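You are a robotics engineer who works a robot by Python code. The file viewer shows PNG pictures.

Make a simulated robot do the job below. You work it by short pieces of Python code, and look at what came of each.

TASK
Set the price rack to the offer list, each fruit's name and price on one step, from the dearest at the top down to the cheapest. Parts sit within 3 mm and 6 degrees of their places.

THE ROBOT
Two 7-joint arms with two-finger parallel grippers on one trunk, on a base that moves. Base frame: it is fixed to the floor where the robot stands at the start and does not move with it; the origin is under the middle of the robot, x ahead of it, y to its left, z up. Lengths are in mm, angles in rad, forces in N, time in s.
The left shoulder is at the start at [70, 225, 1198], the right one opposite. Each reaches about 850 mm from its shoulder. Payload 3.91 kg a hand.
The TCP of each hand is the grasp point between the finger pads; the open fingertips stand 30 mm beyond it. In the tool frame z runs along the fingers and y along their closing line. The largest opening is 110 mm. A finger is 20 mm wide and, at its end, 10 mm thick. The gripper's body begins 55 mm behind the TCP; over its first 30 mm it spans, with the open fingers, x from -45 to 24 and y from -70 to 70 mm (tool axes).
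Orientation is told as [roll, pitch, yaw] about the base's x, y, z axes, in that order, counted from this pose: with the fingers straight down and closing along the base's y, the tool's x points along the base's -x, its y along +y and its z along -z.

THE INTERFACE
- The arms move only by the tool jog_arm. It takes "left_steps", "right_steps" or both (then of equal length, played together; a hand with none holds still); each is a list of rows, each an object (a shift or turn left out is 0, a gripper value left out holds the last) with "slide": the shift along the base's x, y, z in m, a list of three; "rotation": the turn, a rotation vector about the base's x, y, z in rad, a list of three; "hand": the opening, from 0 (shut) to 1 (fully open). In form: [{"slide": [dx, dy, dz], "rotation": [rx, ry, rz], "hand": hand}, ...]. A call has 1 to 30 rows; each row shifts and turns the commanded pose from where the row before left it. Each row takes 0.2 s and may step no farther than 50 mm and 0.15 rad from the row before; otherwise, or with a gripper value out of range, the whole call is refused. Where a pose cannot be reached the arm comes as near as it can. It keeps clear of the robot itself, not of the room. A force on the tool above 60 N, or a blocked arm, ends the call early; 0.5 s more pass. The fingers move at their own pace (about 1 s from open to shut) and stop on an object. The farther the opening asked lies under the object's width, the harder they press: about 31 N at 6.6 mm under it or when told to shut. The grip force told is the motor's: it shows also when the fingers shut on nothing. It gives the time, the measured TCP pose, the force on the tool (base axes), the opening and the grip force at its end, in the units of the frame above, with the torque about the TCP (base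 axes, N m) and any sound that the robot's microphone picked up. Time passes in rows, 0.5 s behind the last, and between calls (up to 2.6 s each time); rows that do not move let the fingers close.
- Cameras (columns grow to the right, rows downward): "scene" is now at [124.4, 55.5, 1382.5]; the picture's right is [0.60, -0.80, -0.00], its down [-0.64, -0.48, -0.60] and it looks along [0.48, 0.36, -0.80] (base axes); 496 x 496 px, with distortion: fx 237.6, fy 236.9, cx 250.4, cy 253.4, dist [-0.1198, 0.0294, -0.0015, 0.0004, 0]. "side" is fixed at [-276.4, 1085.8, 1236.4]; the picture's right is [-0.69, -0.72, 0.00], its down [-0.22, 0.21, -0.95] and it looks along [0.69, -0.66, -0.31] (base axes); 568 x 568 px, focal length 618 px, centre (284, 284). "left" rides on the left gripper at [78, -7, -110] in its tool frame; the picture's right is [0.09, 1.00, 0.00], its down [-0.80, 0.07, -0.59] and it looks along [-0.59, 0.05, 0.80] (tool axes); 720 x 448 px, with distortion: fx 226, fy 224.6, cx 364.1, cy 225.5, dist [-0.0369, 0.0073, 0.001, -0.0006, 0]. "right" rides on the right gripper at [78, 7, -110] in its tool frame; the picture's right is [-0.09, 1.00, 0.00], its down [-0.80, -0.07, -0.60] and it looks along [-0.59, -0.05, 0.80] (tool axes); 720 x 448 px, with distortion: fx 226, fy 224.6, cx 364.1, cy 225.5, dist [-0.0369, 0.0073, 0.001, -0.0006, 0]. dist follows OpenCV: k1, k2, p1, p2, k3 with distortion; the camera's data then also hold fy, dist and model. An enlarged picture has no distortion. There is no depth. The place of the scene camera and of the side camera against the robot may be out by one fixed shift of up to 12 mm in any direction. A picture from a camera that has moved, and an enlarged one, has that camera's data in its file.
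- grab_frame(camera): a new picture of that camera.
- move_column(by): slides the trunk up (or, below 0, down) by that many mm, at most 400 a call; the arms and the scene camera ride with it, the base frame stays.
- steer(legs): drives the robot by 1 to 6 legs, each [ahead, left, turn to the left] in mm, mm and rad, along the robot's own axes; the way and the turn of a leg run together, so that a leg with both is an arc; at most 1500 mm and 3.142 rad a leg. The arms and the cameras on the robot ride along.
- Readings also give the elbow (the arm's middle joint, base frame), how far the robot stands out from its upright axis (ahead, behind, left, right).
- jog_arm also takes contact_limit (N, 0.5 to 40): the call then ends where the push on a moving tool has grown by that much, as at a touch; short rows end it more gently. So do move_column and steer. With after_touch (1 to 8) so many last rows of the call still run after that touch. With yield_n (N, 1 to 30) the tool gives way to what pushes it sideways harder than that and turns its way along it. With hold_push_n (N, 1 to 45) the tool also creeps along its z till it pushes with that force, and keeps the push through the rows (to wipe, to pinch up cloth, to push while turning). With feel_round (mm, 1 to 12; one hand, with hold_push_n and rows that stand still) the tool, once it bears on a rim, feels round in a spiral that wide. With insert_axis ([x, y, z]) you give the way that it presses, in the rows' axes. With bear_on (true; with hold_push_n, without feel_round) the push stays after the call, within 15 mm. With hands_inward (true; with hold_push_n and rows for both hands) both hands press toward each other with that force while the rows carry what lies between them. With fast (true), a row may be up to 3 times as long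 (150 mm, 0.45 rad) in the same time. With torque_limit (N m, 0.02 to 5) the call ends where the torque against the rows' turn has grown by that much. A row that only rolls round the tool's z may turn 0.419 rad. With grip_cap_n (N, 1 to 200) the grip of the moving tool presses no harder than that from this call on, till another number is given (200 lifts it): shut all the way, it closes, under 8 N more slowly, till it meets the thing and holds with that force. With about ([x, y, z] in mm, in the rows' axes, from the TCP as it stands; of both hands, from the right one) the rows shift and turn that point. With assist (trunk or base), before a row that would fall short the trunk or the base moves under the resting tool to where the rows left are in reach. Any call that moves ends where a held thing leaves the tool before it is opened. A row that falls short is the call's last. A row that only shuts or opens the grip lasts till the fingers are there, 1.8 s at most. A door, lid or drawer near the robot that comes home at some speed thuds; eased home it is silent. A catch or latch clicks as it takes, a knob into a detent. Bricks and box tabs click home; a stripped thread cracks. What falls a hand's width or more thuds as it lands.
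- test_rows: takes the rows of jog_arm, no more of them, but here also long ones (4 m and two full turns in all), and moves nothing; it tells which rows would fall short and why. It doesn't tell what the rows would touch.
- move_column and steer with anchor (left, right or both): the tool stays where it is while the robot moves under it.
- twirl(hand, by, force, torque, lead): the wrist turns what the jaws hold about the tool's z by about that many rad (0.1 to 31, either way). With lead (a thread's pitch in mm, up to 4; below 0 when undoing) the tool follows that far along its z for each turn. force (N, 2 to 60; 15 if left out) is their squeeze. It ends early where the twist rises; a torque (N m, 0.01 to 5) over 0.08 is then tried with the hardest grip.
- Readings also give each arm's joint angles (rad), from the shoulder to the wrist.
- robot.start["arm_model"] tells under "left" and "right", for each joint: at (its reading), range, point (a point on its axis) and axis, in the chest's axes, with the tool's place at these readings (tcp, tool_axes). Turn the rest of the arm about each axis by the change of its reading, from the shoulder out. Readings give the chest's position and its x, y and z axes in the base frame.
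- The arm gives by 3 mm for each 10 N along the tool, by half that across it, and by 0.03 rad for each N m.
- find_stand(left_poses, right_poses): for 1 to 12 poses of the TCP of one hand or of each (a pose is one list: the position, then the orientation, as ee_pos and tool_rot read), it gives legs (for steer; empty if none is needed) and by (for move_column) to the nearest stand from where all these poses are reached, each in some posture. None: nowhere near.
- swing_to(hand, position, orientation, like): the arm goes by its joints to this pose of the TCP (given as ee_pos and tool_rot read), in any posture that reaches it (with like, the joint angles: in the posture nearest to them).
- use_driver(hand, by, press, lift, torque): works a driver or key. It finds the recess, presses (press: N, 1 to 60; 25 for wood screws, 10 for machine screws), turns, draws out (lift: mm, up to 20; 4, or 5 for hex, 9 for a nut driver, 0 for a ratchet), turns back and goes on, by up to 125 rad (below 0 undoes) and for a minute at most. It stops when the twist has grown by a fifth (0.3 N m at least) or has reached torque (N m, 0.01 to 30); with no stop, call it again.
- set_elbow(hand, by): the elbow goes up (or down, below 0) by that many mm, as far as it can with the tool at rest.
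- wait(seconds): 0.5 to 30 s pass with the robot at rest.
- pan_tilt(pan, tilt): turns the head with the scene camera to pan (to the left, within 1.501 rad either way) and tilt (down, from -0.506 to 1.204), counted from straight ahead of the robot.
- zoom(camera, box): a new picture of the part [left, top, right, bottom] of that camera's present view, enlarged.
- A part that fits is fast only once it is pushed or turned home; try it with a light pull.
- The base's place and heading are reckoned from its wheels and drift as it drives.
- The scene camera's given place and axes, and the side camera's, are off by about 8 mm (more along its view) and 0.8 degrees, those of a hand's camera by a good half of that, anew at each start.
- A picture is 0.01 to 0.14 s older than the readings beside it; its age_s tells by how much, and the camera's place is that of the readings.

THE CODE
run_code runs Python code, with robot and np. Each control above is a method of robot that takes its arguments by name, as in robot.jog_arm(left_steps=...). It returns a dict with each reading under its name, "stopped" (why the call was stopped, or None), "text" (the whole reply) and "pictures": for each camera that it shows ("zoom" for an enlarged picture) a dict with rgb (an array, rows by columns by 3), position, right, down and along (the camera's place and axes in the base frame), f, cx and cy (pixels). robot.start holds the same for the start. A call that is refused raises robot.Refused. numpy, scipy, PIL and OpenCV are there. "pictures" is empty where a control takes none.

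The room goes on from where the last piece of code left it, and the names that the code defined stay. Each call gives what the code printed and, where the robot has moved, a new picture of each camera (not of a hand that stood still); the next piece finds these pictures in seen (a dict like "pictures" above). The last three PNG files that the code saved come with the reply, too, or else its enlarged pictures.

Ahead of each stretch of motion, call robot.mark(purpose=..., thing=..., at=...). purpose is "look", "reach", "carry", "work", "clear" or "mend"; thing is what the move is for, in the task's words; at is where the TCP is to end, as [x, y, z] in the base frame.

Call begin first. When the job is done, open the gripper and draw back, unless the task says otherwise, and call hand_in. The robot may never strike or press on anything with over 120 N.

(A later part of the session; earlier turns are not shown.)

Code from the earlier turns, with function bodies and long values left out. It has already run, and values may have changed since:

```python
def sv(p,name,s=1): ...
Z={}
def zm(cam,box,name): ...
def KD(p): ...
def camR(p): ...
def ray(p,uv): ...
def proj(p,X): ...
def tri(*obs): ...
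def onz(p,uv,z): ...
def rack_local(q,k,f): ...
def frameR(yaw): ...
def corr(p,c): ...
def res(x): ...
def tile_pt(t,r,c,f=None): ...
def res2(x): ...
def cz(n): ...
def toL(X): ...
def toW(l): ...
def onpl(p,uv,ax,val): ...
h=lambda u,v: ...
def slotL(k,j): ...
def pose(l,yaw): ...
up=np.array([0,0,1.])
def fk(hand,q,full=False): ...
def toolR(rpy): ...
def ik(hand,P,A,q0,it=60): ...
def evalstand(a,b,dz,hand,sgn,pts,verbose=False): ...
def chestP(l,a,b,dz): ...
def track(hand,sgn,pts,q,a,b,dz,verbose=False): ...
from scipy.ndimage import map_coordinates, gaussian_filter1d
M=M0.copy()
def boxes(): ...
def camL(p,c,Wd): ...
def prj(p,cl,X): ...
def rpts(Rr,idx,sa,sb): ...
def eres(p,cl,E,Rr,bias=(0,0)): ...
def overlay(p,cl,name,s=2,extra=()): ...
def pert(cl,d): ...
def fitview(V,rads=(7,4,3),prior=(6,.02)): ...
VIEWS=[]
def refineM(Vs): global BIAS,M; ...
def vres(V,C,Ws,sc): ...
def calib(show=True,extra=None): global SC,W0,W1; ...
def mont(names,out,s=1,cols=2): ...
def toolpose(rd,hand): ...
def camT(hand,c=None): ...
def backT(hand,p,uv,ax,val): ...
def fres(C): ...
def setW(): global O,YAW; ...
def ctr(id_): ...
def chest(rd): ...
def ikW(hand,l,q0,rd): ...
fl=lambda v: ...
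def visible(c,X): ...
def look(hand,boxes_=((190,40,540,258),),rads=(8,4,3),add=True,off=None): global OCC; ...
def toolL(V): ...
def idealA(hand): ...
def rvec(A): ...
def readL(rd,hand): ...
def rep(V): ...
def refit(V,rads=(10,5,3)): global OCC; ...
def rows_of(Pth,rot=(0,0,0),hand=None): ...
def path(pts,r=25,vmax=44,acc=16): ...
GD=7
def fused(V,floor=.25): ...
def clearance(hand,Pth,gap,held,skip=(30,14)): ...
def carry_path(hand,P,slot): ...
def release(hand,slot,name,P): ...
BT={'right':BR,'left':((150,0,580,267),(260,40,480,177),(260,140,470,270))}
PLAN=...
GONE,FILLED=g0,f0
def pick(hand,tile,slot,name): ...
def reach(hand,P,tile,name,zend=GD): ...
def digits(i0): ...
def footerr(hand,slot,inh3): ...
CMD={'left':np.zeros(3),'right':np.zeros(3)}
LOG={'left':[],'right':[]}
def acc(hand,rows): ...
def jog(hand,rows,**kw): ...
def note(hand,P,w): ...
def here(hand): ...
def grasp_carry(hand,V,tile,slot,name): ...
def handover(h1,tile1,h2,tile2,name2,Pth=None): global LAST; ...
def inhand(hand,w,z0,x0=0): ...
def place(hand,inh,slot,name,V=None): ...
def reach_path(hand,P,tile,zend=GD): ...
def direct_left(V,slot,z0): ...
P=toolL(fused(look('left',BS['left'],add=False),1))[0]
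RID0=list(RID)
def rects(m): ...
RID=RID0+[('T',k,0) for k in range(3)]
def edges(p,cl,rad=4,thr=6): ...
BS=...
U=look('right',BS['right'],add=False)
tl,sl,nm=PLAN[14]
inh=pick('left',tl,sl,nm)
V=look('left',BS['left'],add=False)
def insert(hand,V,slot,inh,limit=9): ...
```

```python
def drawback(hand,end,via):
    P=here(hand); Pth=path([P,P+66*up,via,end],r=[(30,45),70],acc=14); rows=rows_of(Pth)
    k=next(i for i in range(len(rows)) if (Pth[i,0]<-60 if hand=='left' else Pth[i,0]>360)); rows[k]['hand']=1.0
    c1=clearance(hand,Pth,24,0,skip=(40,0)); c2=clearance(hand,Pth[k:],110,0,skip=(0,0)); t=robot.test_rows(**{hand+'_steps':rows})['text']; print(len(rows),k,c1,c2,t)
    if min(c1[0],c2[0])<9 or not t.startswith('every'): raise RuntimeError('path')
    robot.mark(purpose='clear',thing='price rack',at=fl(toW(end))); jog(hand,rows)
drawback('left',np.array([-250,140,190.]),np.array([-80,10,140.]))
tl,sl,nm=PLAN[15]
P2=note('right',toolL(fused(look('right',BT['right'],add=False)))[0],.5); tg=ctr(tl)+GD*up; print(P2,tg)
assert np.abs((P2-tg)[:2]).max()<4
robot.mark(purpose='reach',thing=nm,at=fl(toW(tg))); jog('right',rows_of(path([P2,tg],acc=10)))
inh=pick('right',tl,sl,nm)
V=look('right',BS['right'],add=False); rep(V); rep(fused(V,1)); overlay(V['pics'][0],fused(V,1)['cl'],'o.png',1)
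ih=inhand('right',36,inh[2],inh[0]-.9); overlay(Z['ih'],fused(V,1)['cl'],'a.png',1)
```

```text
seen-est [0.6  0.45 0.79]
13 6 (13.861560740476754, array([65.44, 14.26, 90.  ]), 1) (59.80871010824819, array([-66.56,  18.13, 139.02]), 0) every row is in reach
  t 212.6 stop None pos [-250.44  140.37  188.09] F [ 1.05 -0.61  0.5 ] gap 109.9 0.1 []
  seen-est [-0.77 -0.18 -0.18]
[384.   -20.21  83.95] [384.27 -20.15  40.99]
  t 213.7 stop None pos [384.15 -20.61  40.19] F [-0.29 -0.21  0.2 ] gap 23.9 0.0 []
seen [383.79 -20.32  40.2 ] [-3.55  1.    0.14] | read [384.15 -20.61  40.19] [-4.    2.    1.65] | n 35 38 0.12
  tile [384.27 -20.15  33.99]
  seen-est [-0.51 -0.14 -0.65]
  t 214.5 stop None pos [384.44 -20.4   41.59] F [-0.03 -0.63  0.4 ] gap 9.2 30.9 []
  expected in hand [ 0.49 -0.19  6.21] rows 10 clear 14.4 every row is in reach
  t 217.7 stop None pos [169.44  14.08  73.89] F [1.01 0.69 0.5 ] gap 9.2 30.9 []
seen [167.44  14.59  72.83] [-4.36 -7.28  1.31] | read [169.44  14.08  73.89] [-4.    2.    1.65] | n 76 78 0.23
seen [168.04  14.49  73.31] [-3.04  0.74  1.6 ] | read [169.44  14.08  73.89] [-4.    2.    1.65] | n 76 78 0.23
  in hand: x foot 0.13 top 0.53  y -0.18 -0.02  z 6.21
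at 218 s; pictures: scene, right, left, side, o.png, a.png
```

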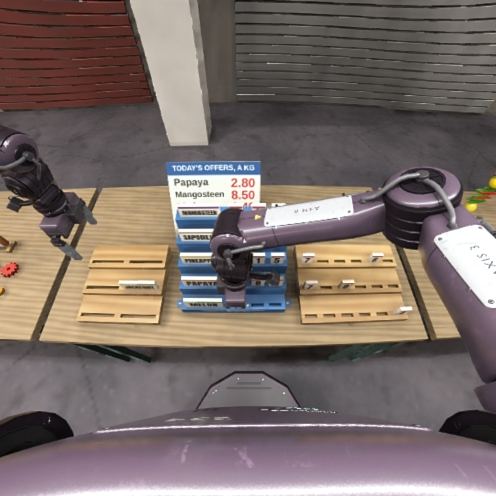

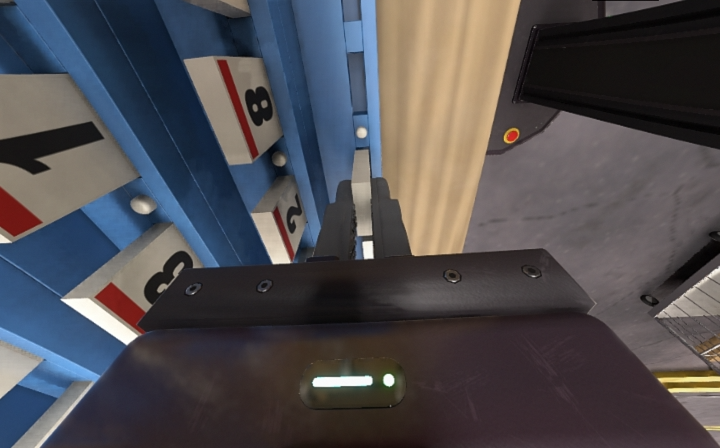

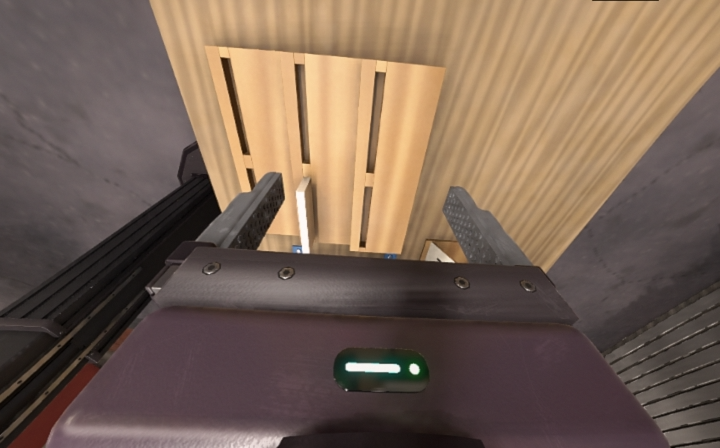

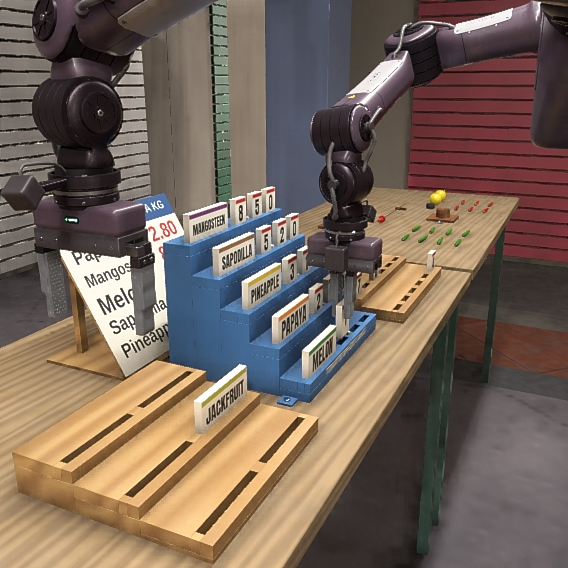

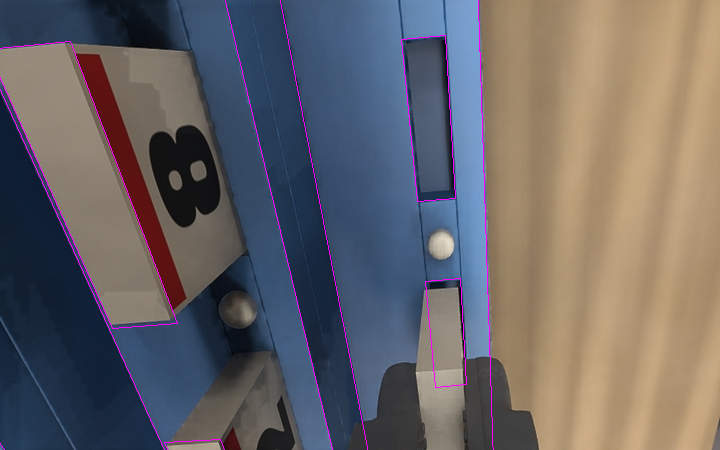

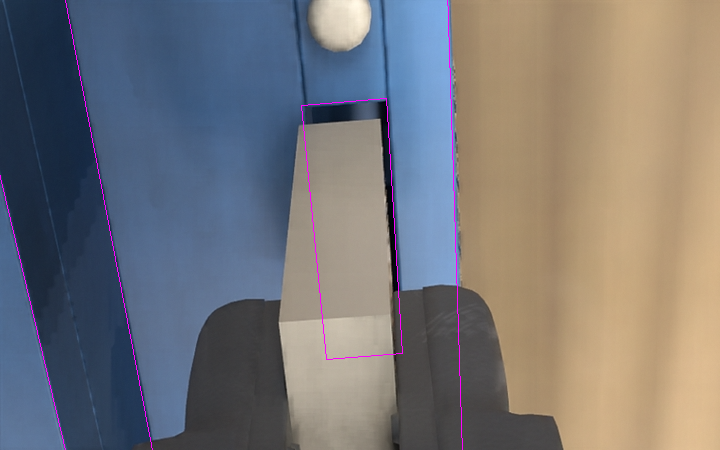

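```python
place('right',inh,sl,nm,V)
tl,sl,nm=PLAN[16]; print(nm)
reach('right',here('right'),tl,nm); inh=pick('right',tl,sl,nm); place('right',inh,sl,nm)
tl,sl,nm=PLAN[17]; print(nm)
reach('right',here('right'),tl,nm); inh=pick('right',tl,sl,nm)
V=look('right',BS['right'],add=False); rep(V); rep(fused(V,1)); overlay(V['pics'][0],fused(V,1)['cl'],'o.png',1)
ih=inhand('right',36,inh[2],inh[0]-.9); overlay(Z['ih'],fused(V,1)['cl'],'a.png',1)
```

```text
in hand: x foot 0.13 top 0.53  y -0.18 -0.02  z 6.21
  seen-est [ 0.93  0.37 -1.84]
  foot error [ 0.67  0.11 10.94]
  t 219.5 stop None pos [166.2   13.17  47.69] F [ 0.18 -0.93  4.7 ] gap 9.2 30.9 []
  seated: at [166.46  13.81  48.9 ] left to go 0.7
  t 220.7 stop None pos [166.25  13.57  47.19] F [-0.62 -0.51 -0.6 ] gap 23.8 0.1 []
digit tile 4
  seen-est [0.17 0.1  0.41]
  rows 17 clear (12.445990838592877, array([169.27,  13.89,  84.45]), 0) every row is in reach
  t 225.2 stop None pos [664.68 -22.89  40.99] F [ 0.71 -0.38  0.7 ] gap 23.8 0.0 []
seen [664.15 -21.51  42.41] [-1.11  2.12 -0.17] | read [664.68 -22.89  40.99] [-2.    2.    1.65] | n 30 30 0.12
  tile [663.92 -20.15  33.99]
  seen-est [ 0.14 -0.96  1.18]
  t 226.9 stop None pos [665.17 -20.73  41.59] F [ 0.05  2.12 -0.1 ] gap 8.9 31.5 []
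  expected in hand [ 0.05 -0.1   6.84] rows 15 clear 14.8 every row is in reach
  t 230.9 stop None pos [227.42  11.08  76.29] F [ 0.66  0.61 -0.2 ] gap 8.9 31.1 []
seen [226.89  12.48  74.64] [-5.68 -2.54  2.8 ] | read [227.42  11.08  76.29] [-2.    1.   -1.35] | n 100 102 0.21
  in hand: x foot -0.27 top -0.03  y -0.30 -0.18  z 6.84
  seen-est [ 0.32 -1.08 -0.58]
  foot error [ 0.02 -0.5  10.55]
  t 232.6 stop None pos [227.2   12.76  50.19] F [ 0.18 -0.93  4.  ] gap 8.9 30.5 []
  seated: at [226.64  14.1   48.88] left to go 0.0
  t 233.4 stop None pos [227.87  12.83  49.59] F [-0.01 -0.32  0.4 ] gap 24.0 0.1 []
digit tile 0
  seen-est [ 0.22  0.11 -0.05]
  rows 12 clear (12.63361764826631, array([492.83,  63.27,  91.87]), 0) every row is in reach
  t 236.6 stop None pos [497.51  64.6   57.49] F [-0.44 -0.05 -0.2 ] gap 24.0 0.0 []
seen [495.79  64.71  56.98] [-5.62 -1.85  0.55] | read [497.51  64.6   57.49] [-4.    1.   -1.35] | n 37 37 0.1
  tile [496.13  64.59  49.24]
  seen-est [-0.25  0.1   0.57]
  t 237.4 stop None pos [496.85  64.53  58.69] F [-0.43 -0.58  0.1 ] gap 8.6 31.3 []
  expected in hand [0.33 0.07 7.74] rows 11 clear 16.1 every row is in reach
  t 240.2 stop None pos [279.    13.17  75.99] F [ 0.49  0.46 -0.8 ] gap 8.6 31.1 []
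seen [277.55  13.54  75.46] [-1.31 -4.06 -0.06] | read [279.    13.17  75.99] [-2.   -1.    2.65] | n 49 49 0.14
seen [277.69  13.47  75.53] [-0.77 -2.49  1.18] | read [279.    13.17  75.99] [-2.   -1.    2.65] | n 49 49 0.14
  in hand: x foot 0.97 top 1.41  y -0.14 -0.06  z 7.74
at 240 s; pictures: scene, right, side, o.png, a.png
```

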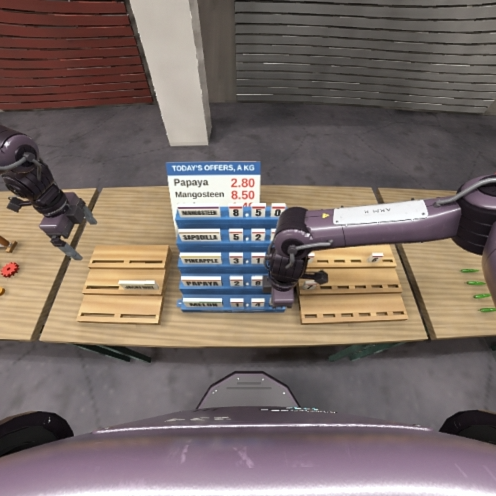

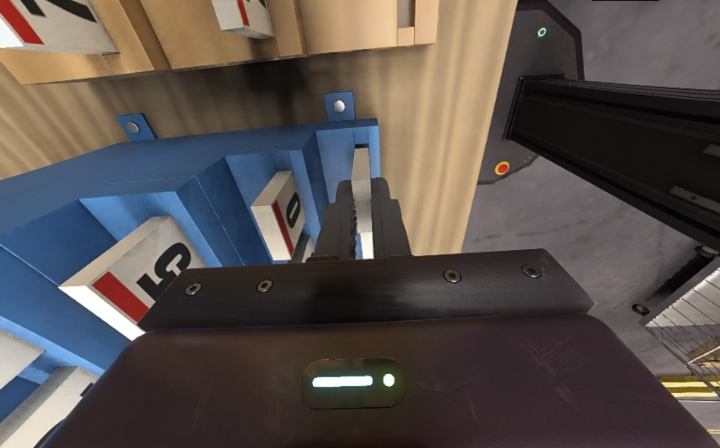

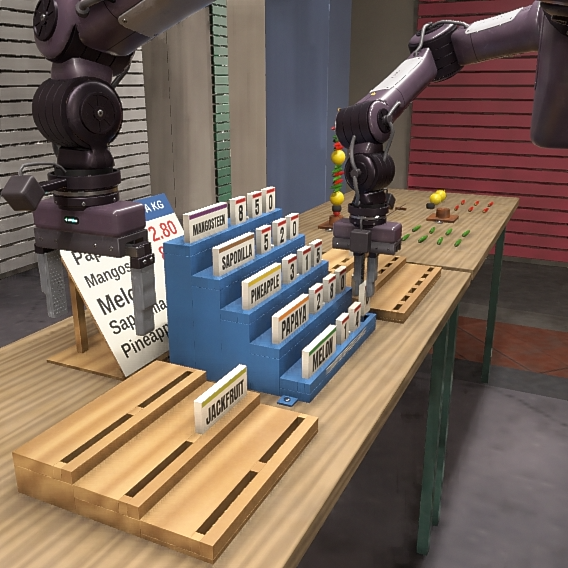

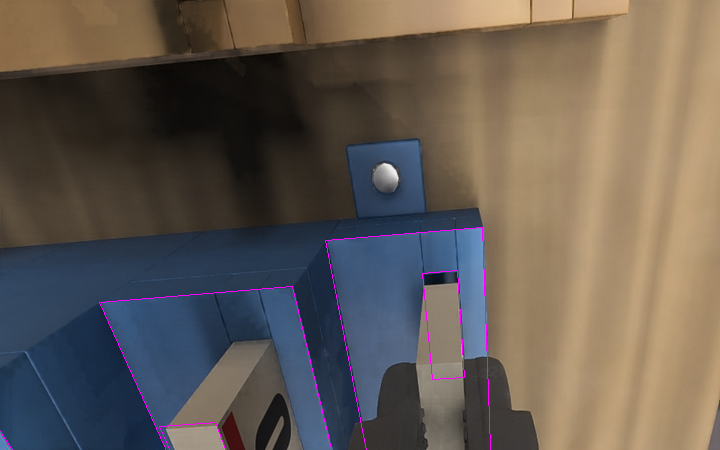

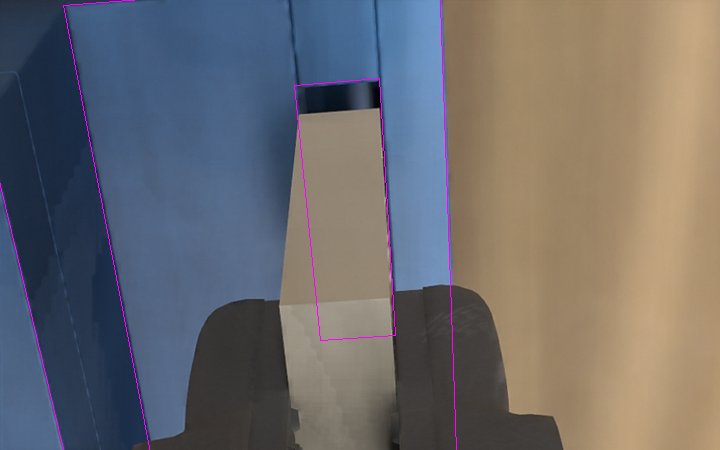

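```python
inh[0]=1.5
place('right',inh,sl,nm,V)
drawback('right',np.array([560,40,190.]),np.array([390,5,135.]))
zm('scene',[172,195,297,320],'f1'); zm('side',[170,180,385,395],'f2'); zm('scene',[290,225,420,345],'f3')
sv(Z['f1'],'f1.png',2); sv(Z['f2'],'f2.png',2); sv(Z['f3'],'f3.png')
```

```text
in hand: x foot 0.98 top 1.42  y -0.14 -0.06  z 7.74
  seen-est [-0.51 -0.26 -0.2 ]
  foot error [ 0.96 -0.12 10.  ]
  t 242.0 stop None pos [277.54  13.29  51.29] F [ 0.66 -0.79  3.9 ] gap 8.6 30.9 []
  seated: at [276.77  13.92  51.14] left to go 1.4
  t 243.3 stop None pos [277.52  13.51  50.79] F [0.05 0.41 0.2 ] gap 24.0 0.0 []
  seen-est [-0.44  0.14  1.15]
11 5 (14.542567450135365, array([281.96,  13.58,  91.65]), 1) (55.16118415724178, array([378.09,   8.7 , 134.4 ]), 0) every row is in reach
  t 246.6 stop None pos [561.32  40.79 191.19] F [0.17 1.01 0.3 ] gap 109.7 0.0 []
at 247 s; pictures: scene, right, side, f1.png, f2.png, f3.png
```

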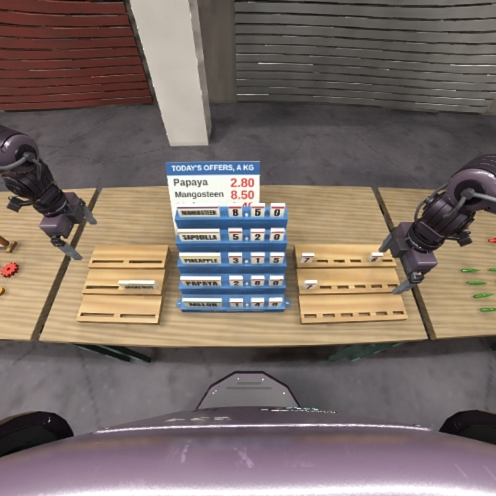

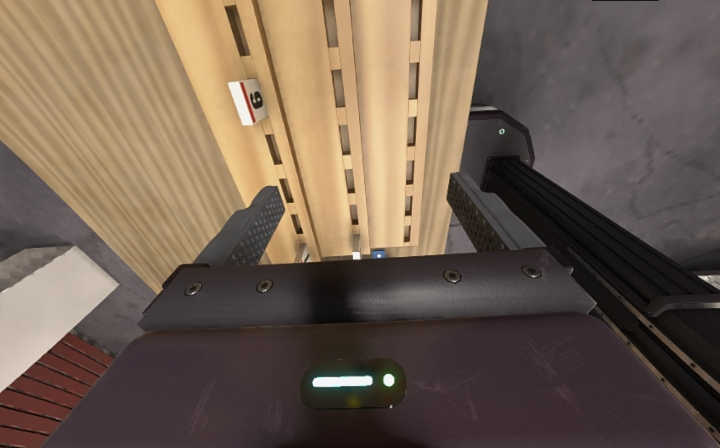

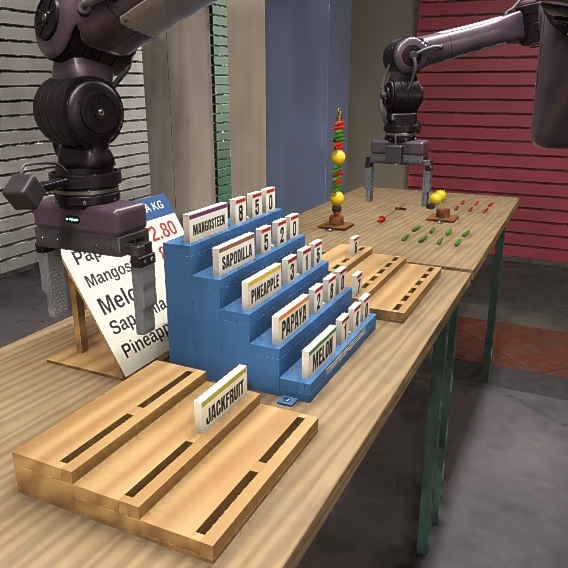

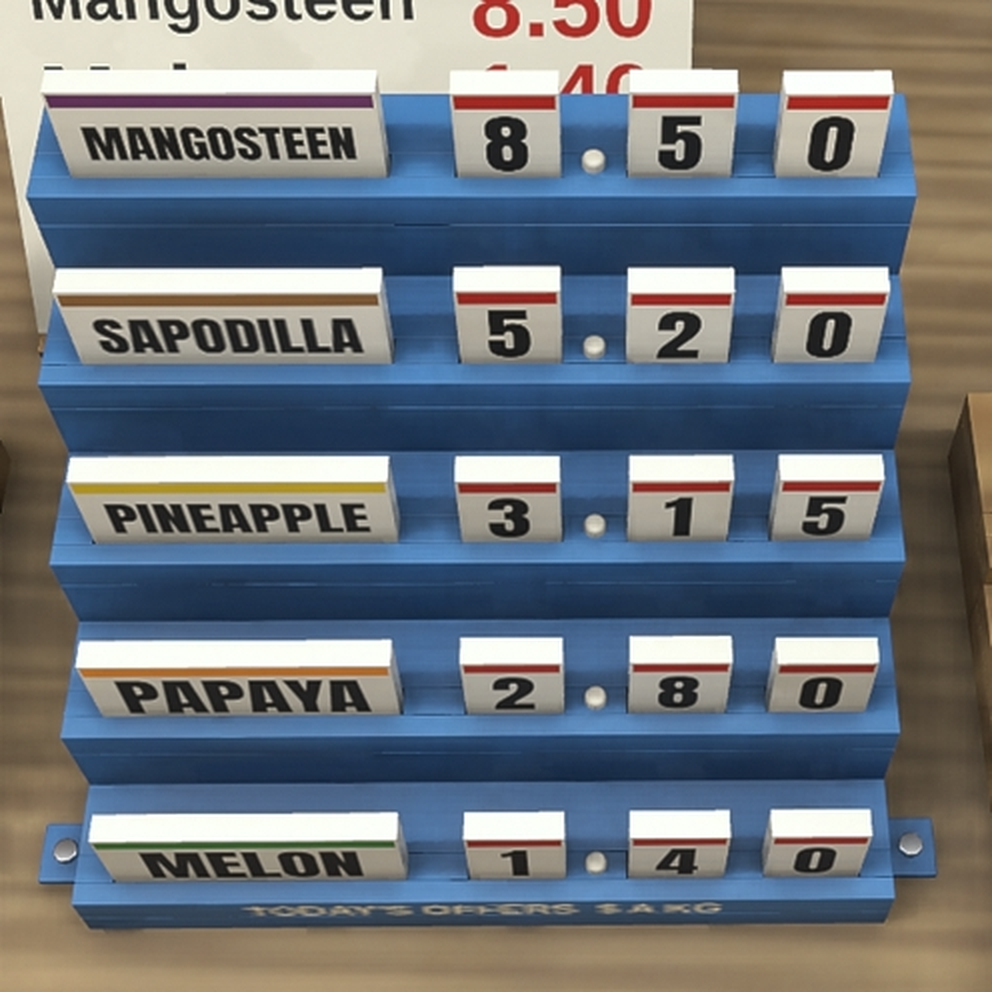

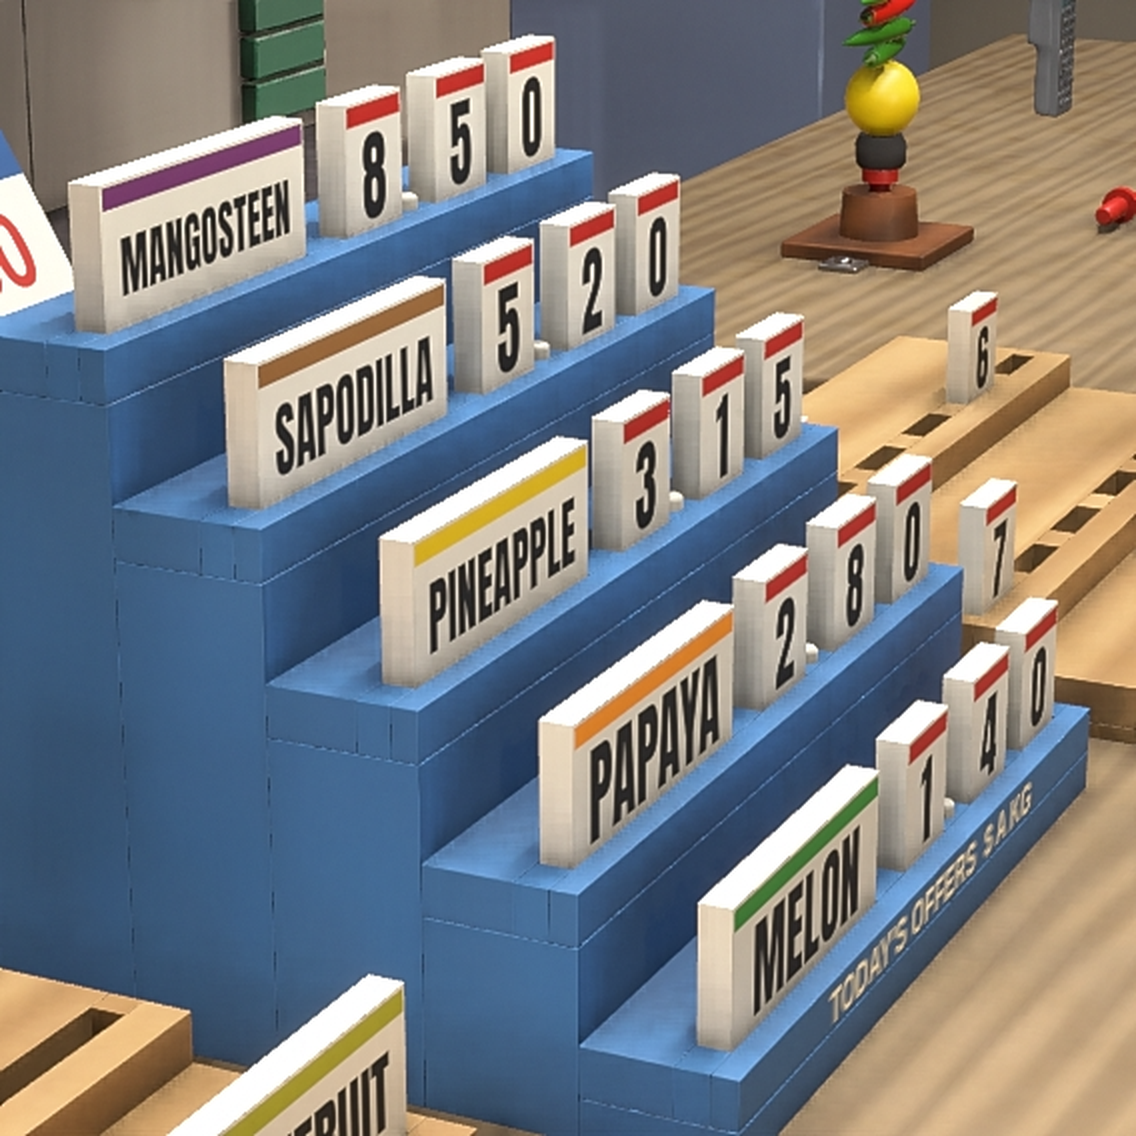

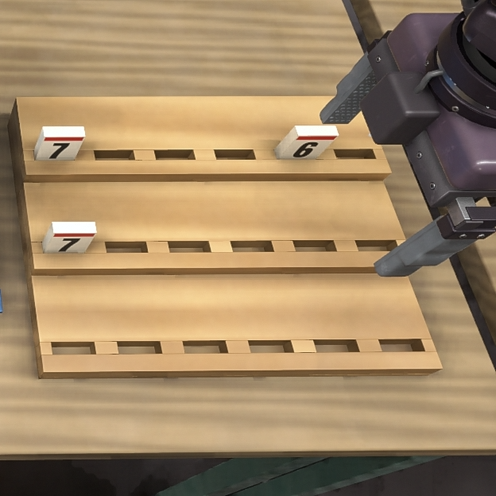

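```python
cl=VIEWS[1]['cl']; Rr=rects(M)
pics=[zm('side',b,'g%d'%i) for i,b in enumerate([(175,178,305,308),(235,232,380,385)])]
for n,id_ in enumerate(RID[:20]):
    r=Rr[n]; z=r[4]+42; p=pics[0 if id_[1]>=3 else 1]; im=p['rgb'].astype(float); ss=np.arange(-3.5,3.5,.05); bc=(r[2]+r[3])/2
    def sc(Xf,sgn):
        pr=np.mean([map_coordinates(im[:,:,0],prj(p,cl,np.array([Xf(s,v) for s in ss]))[:,::-1].T,order=1) for v in np.linspace(-1,1,9)],axis=0)
        return ss[(sgn*gaussian_filter1d(pr,3,order=1)).argmax()]
    print(id_,'top height error %.1f mm'%sc(lambda s,v:[r[0]+.5,bc+3*v,z+s],1))
overlay(pics[0],cl,'o1.png',2); overlay(pics[1],cl,'o2.png',2)
```

```text
('S', 0, 0) top height error 0.0 mm
('S', 0, 1) top height error 0.1 mm
('S', 0, 2) top height error 0.1 mm
('S', 0, 3) top height error -0.2 mm
('S', 1, 0) top height error -0.2 mm
('S', 1, 1) top height error 0.0 mm
('S', 1, 2) top height error 0.1 mm
('S', 1, 3) top height error 0.1 mm
('S', 2, 0) top height error 0.0 mm
('S', 2, 1) top height error -0.2 mm
('S', 2, 2) top height error -0.0 mm
('S', 2, 3) top height error 0.0 mm
('S', 3, 0) top height error -0.1 mm
('S', 3, 1) top height error 0.0 mm
('S', 3, 2) top height error -0.2 mm
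('S', 3, 3) top height error -0.0 mm
('S', 4, 0) top height error -0.1 mm
('S', 4, 1) top height error 0.1 mm
('S', 4, 2) top height error -0.1 mm
('S', 4, 3) top height error -0.1 mm
at 247 s; pictures: g1.png, o1.png, o2.png
```

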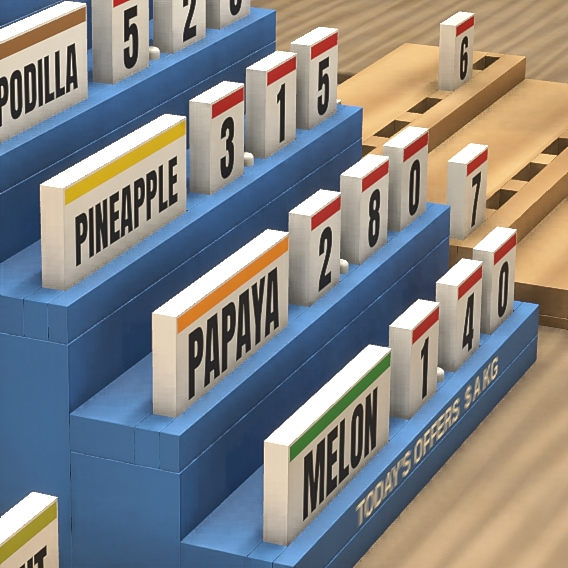

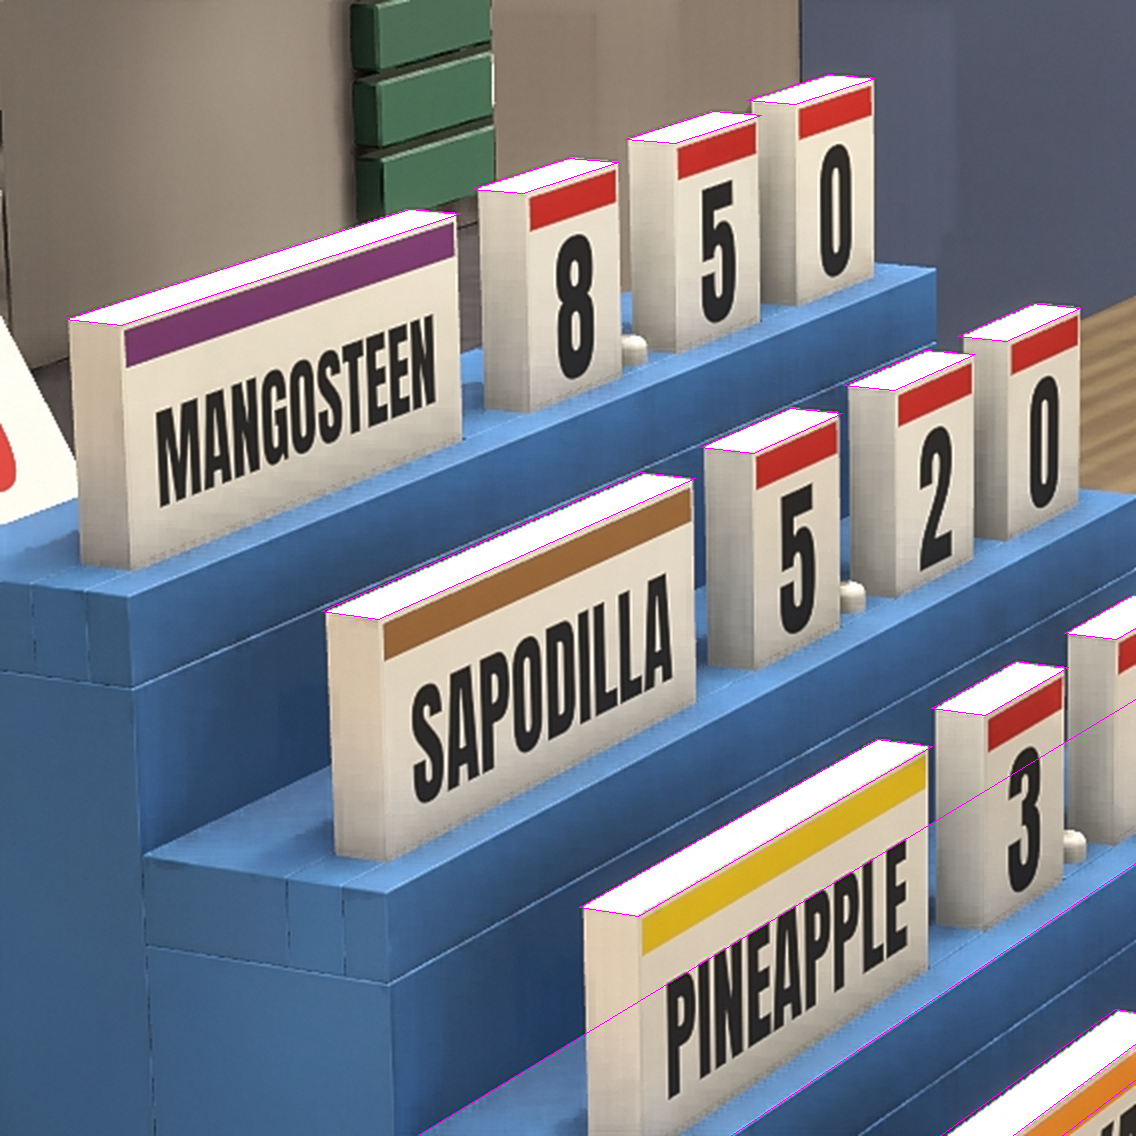

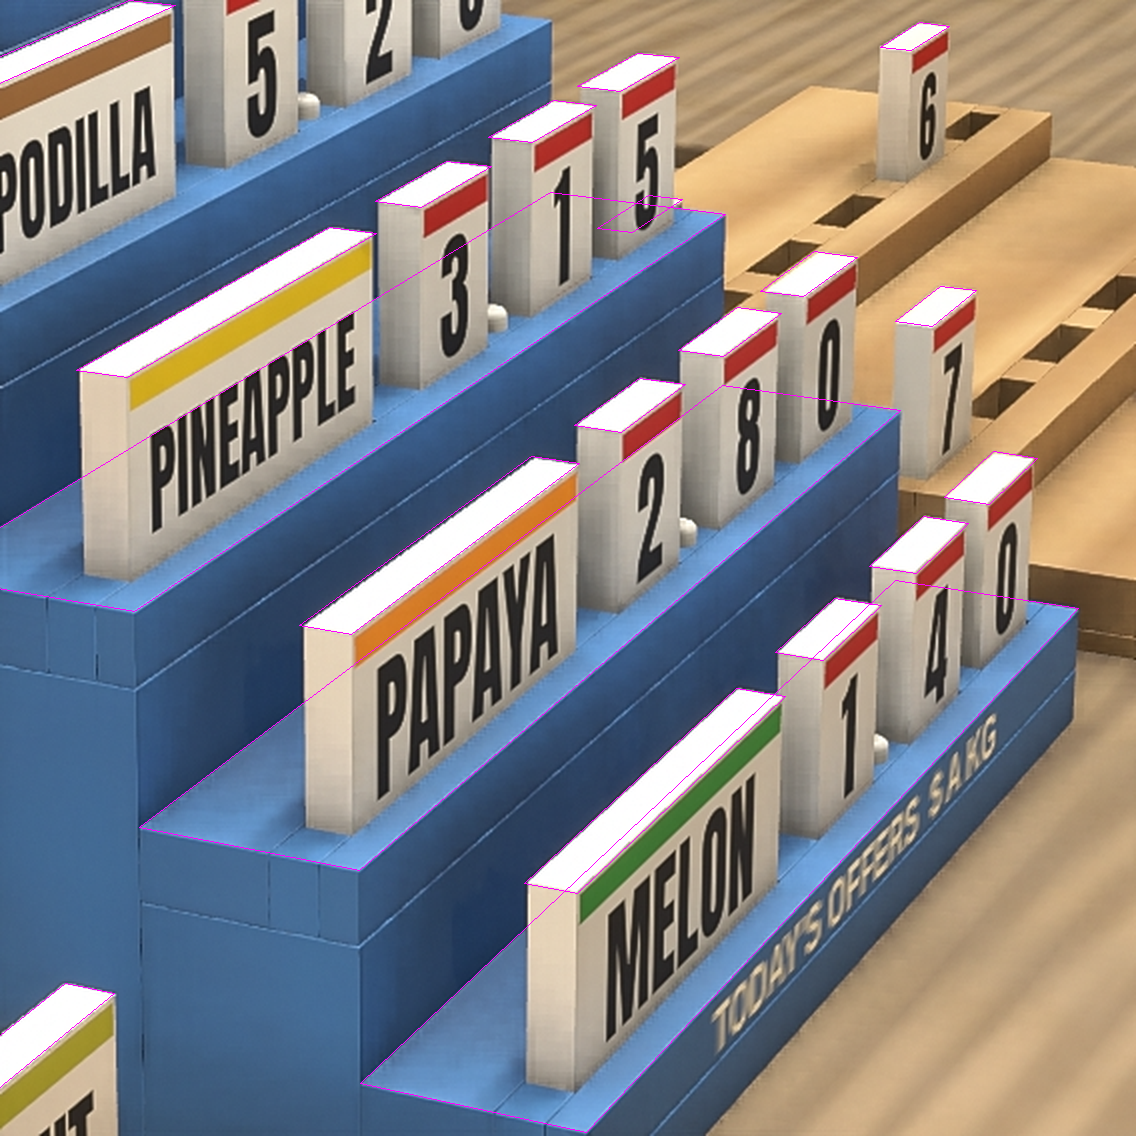

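Request:
hand_in()

```text
Handed in.
```

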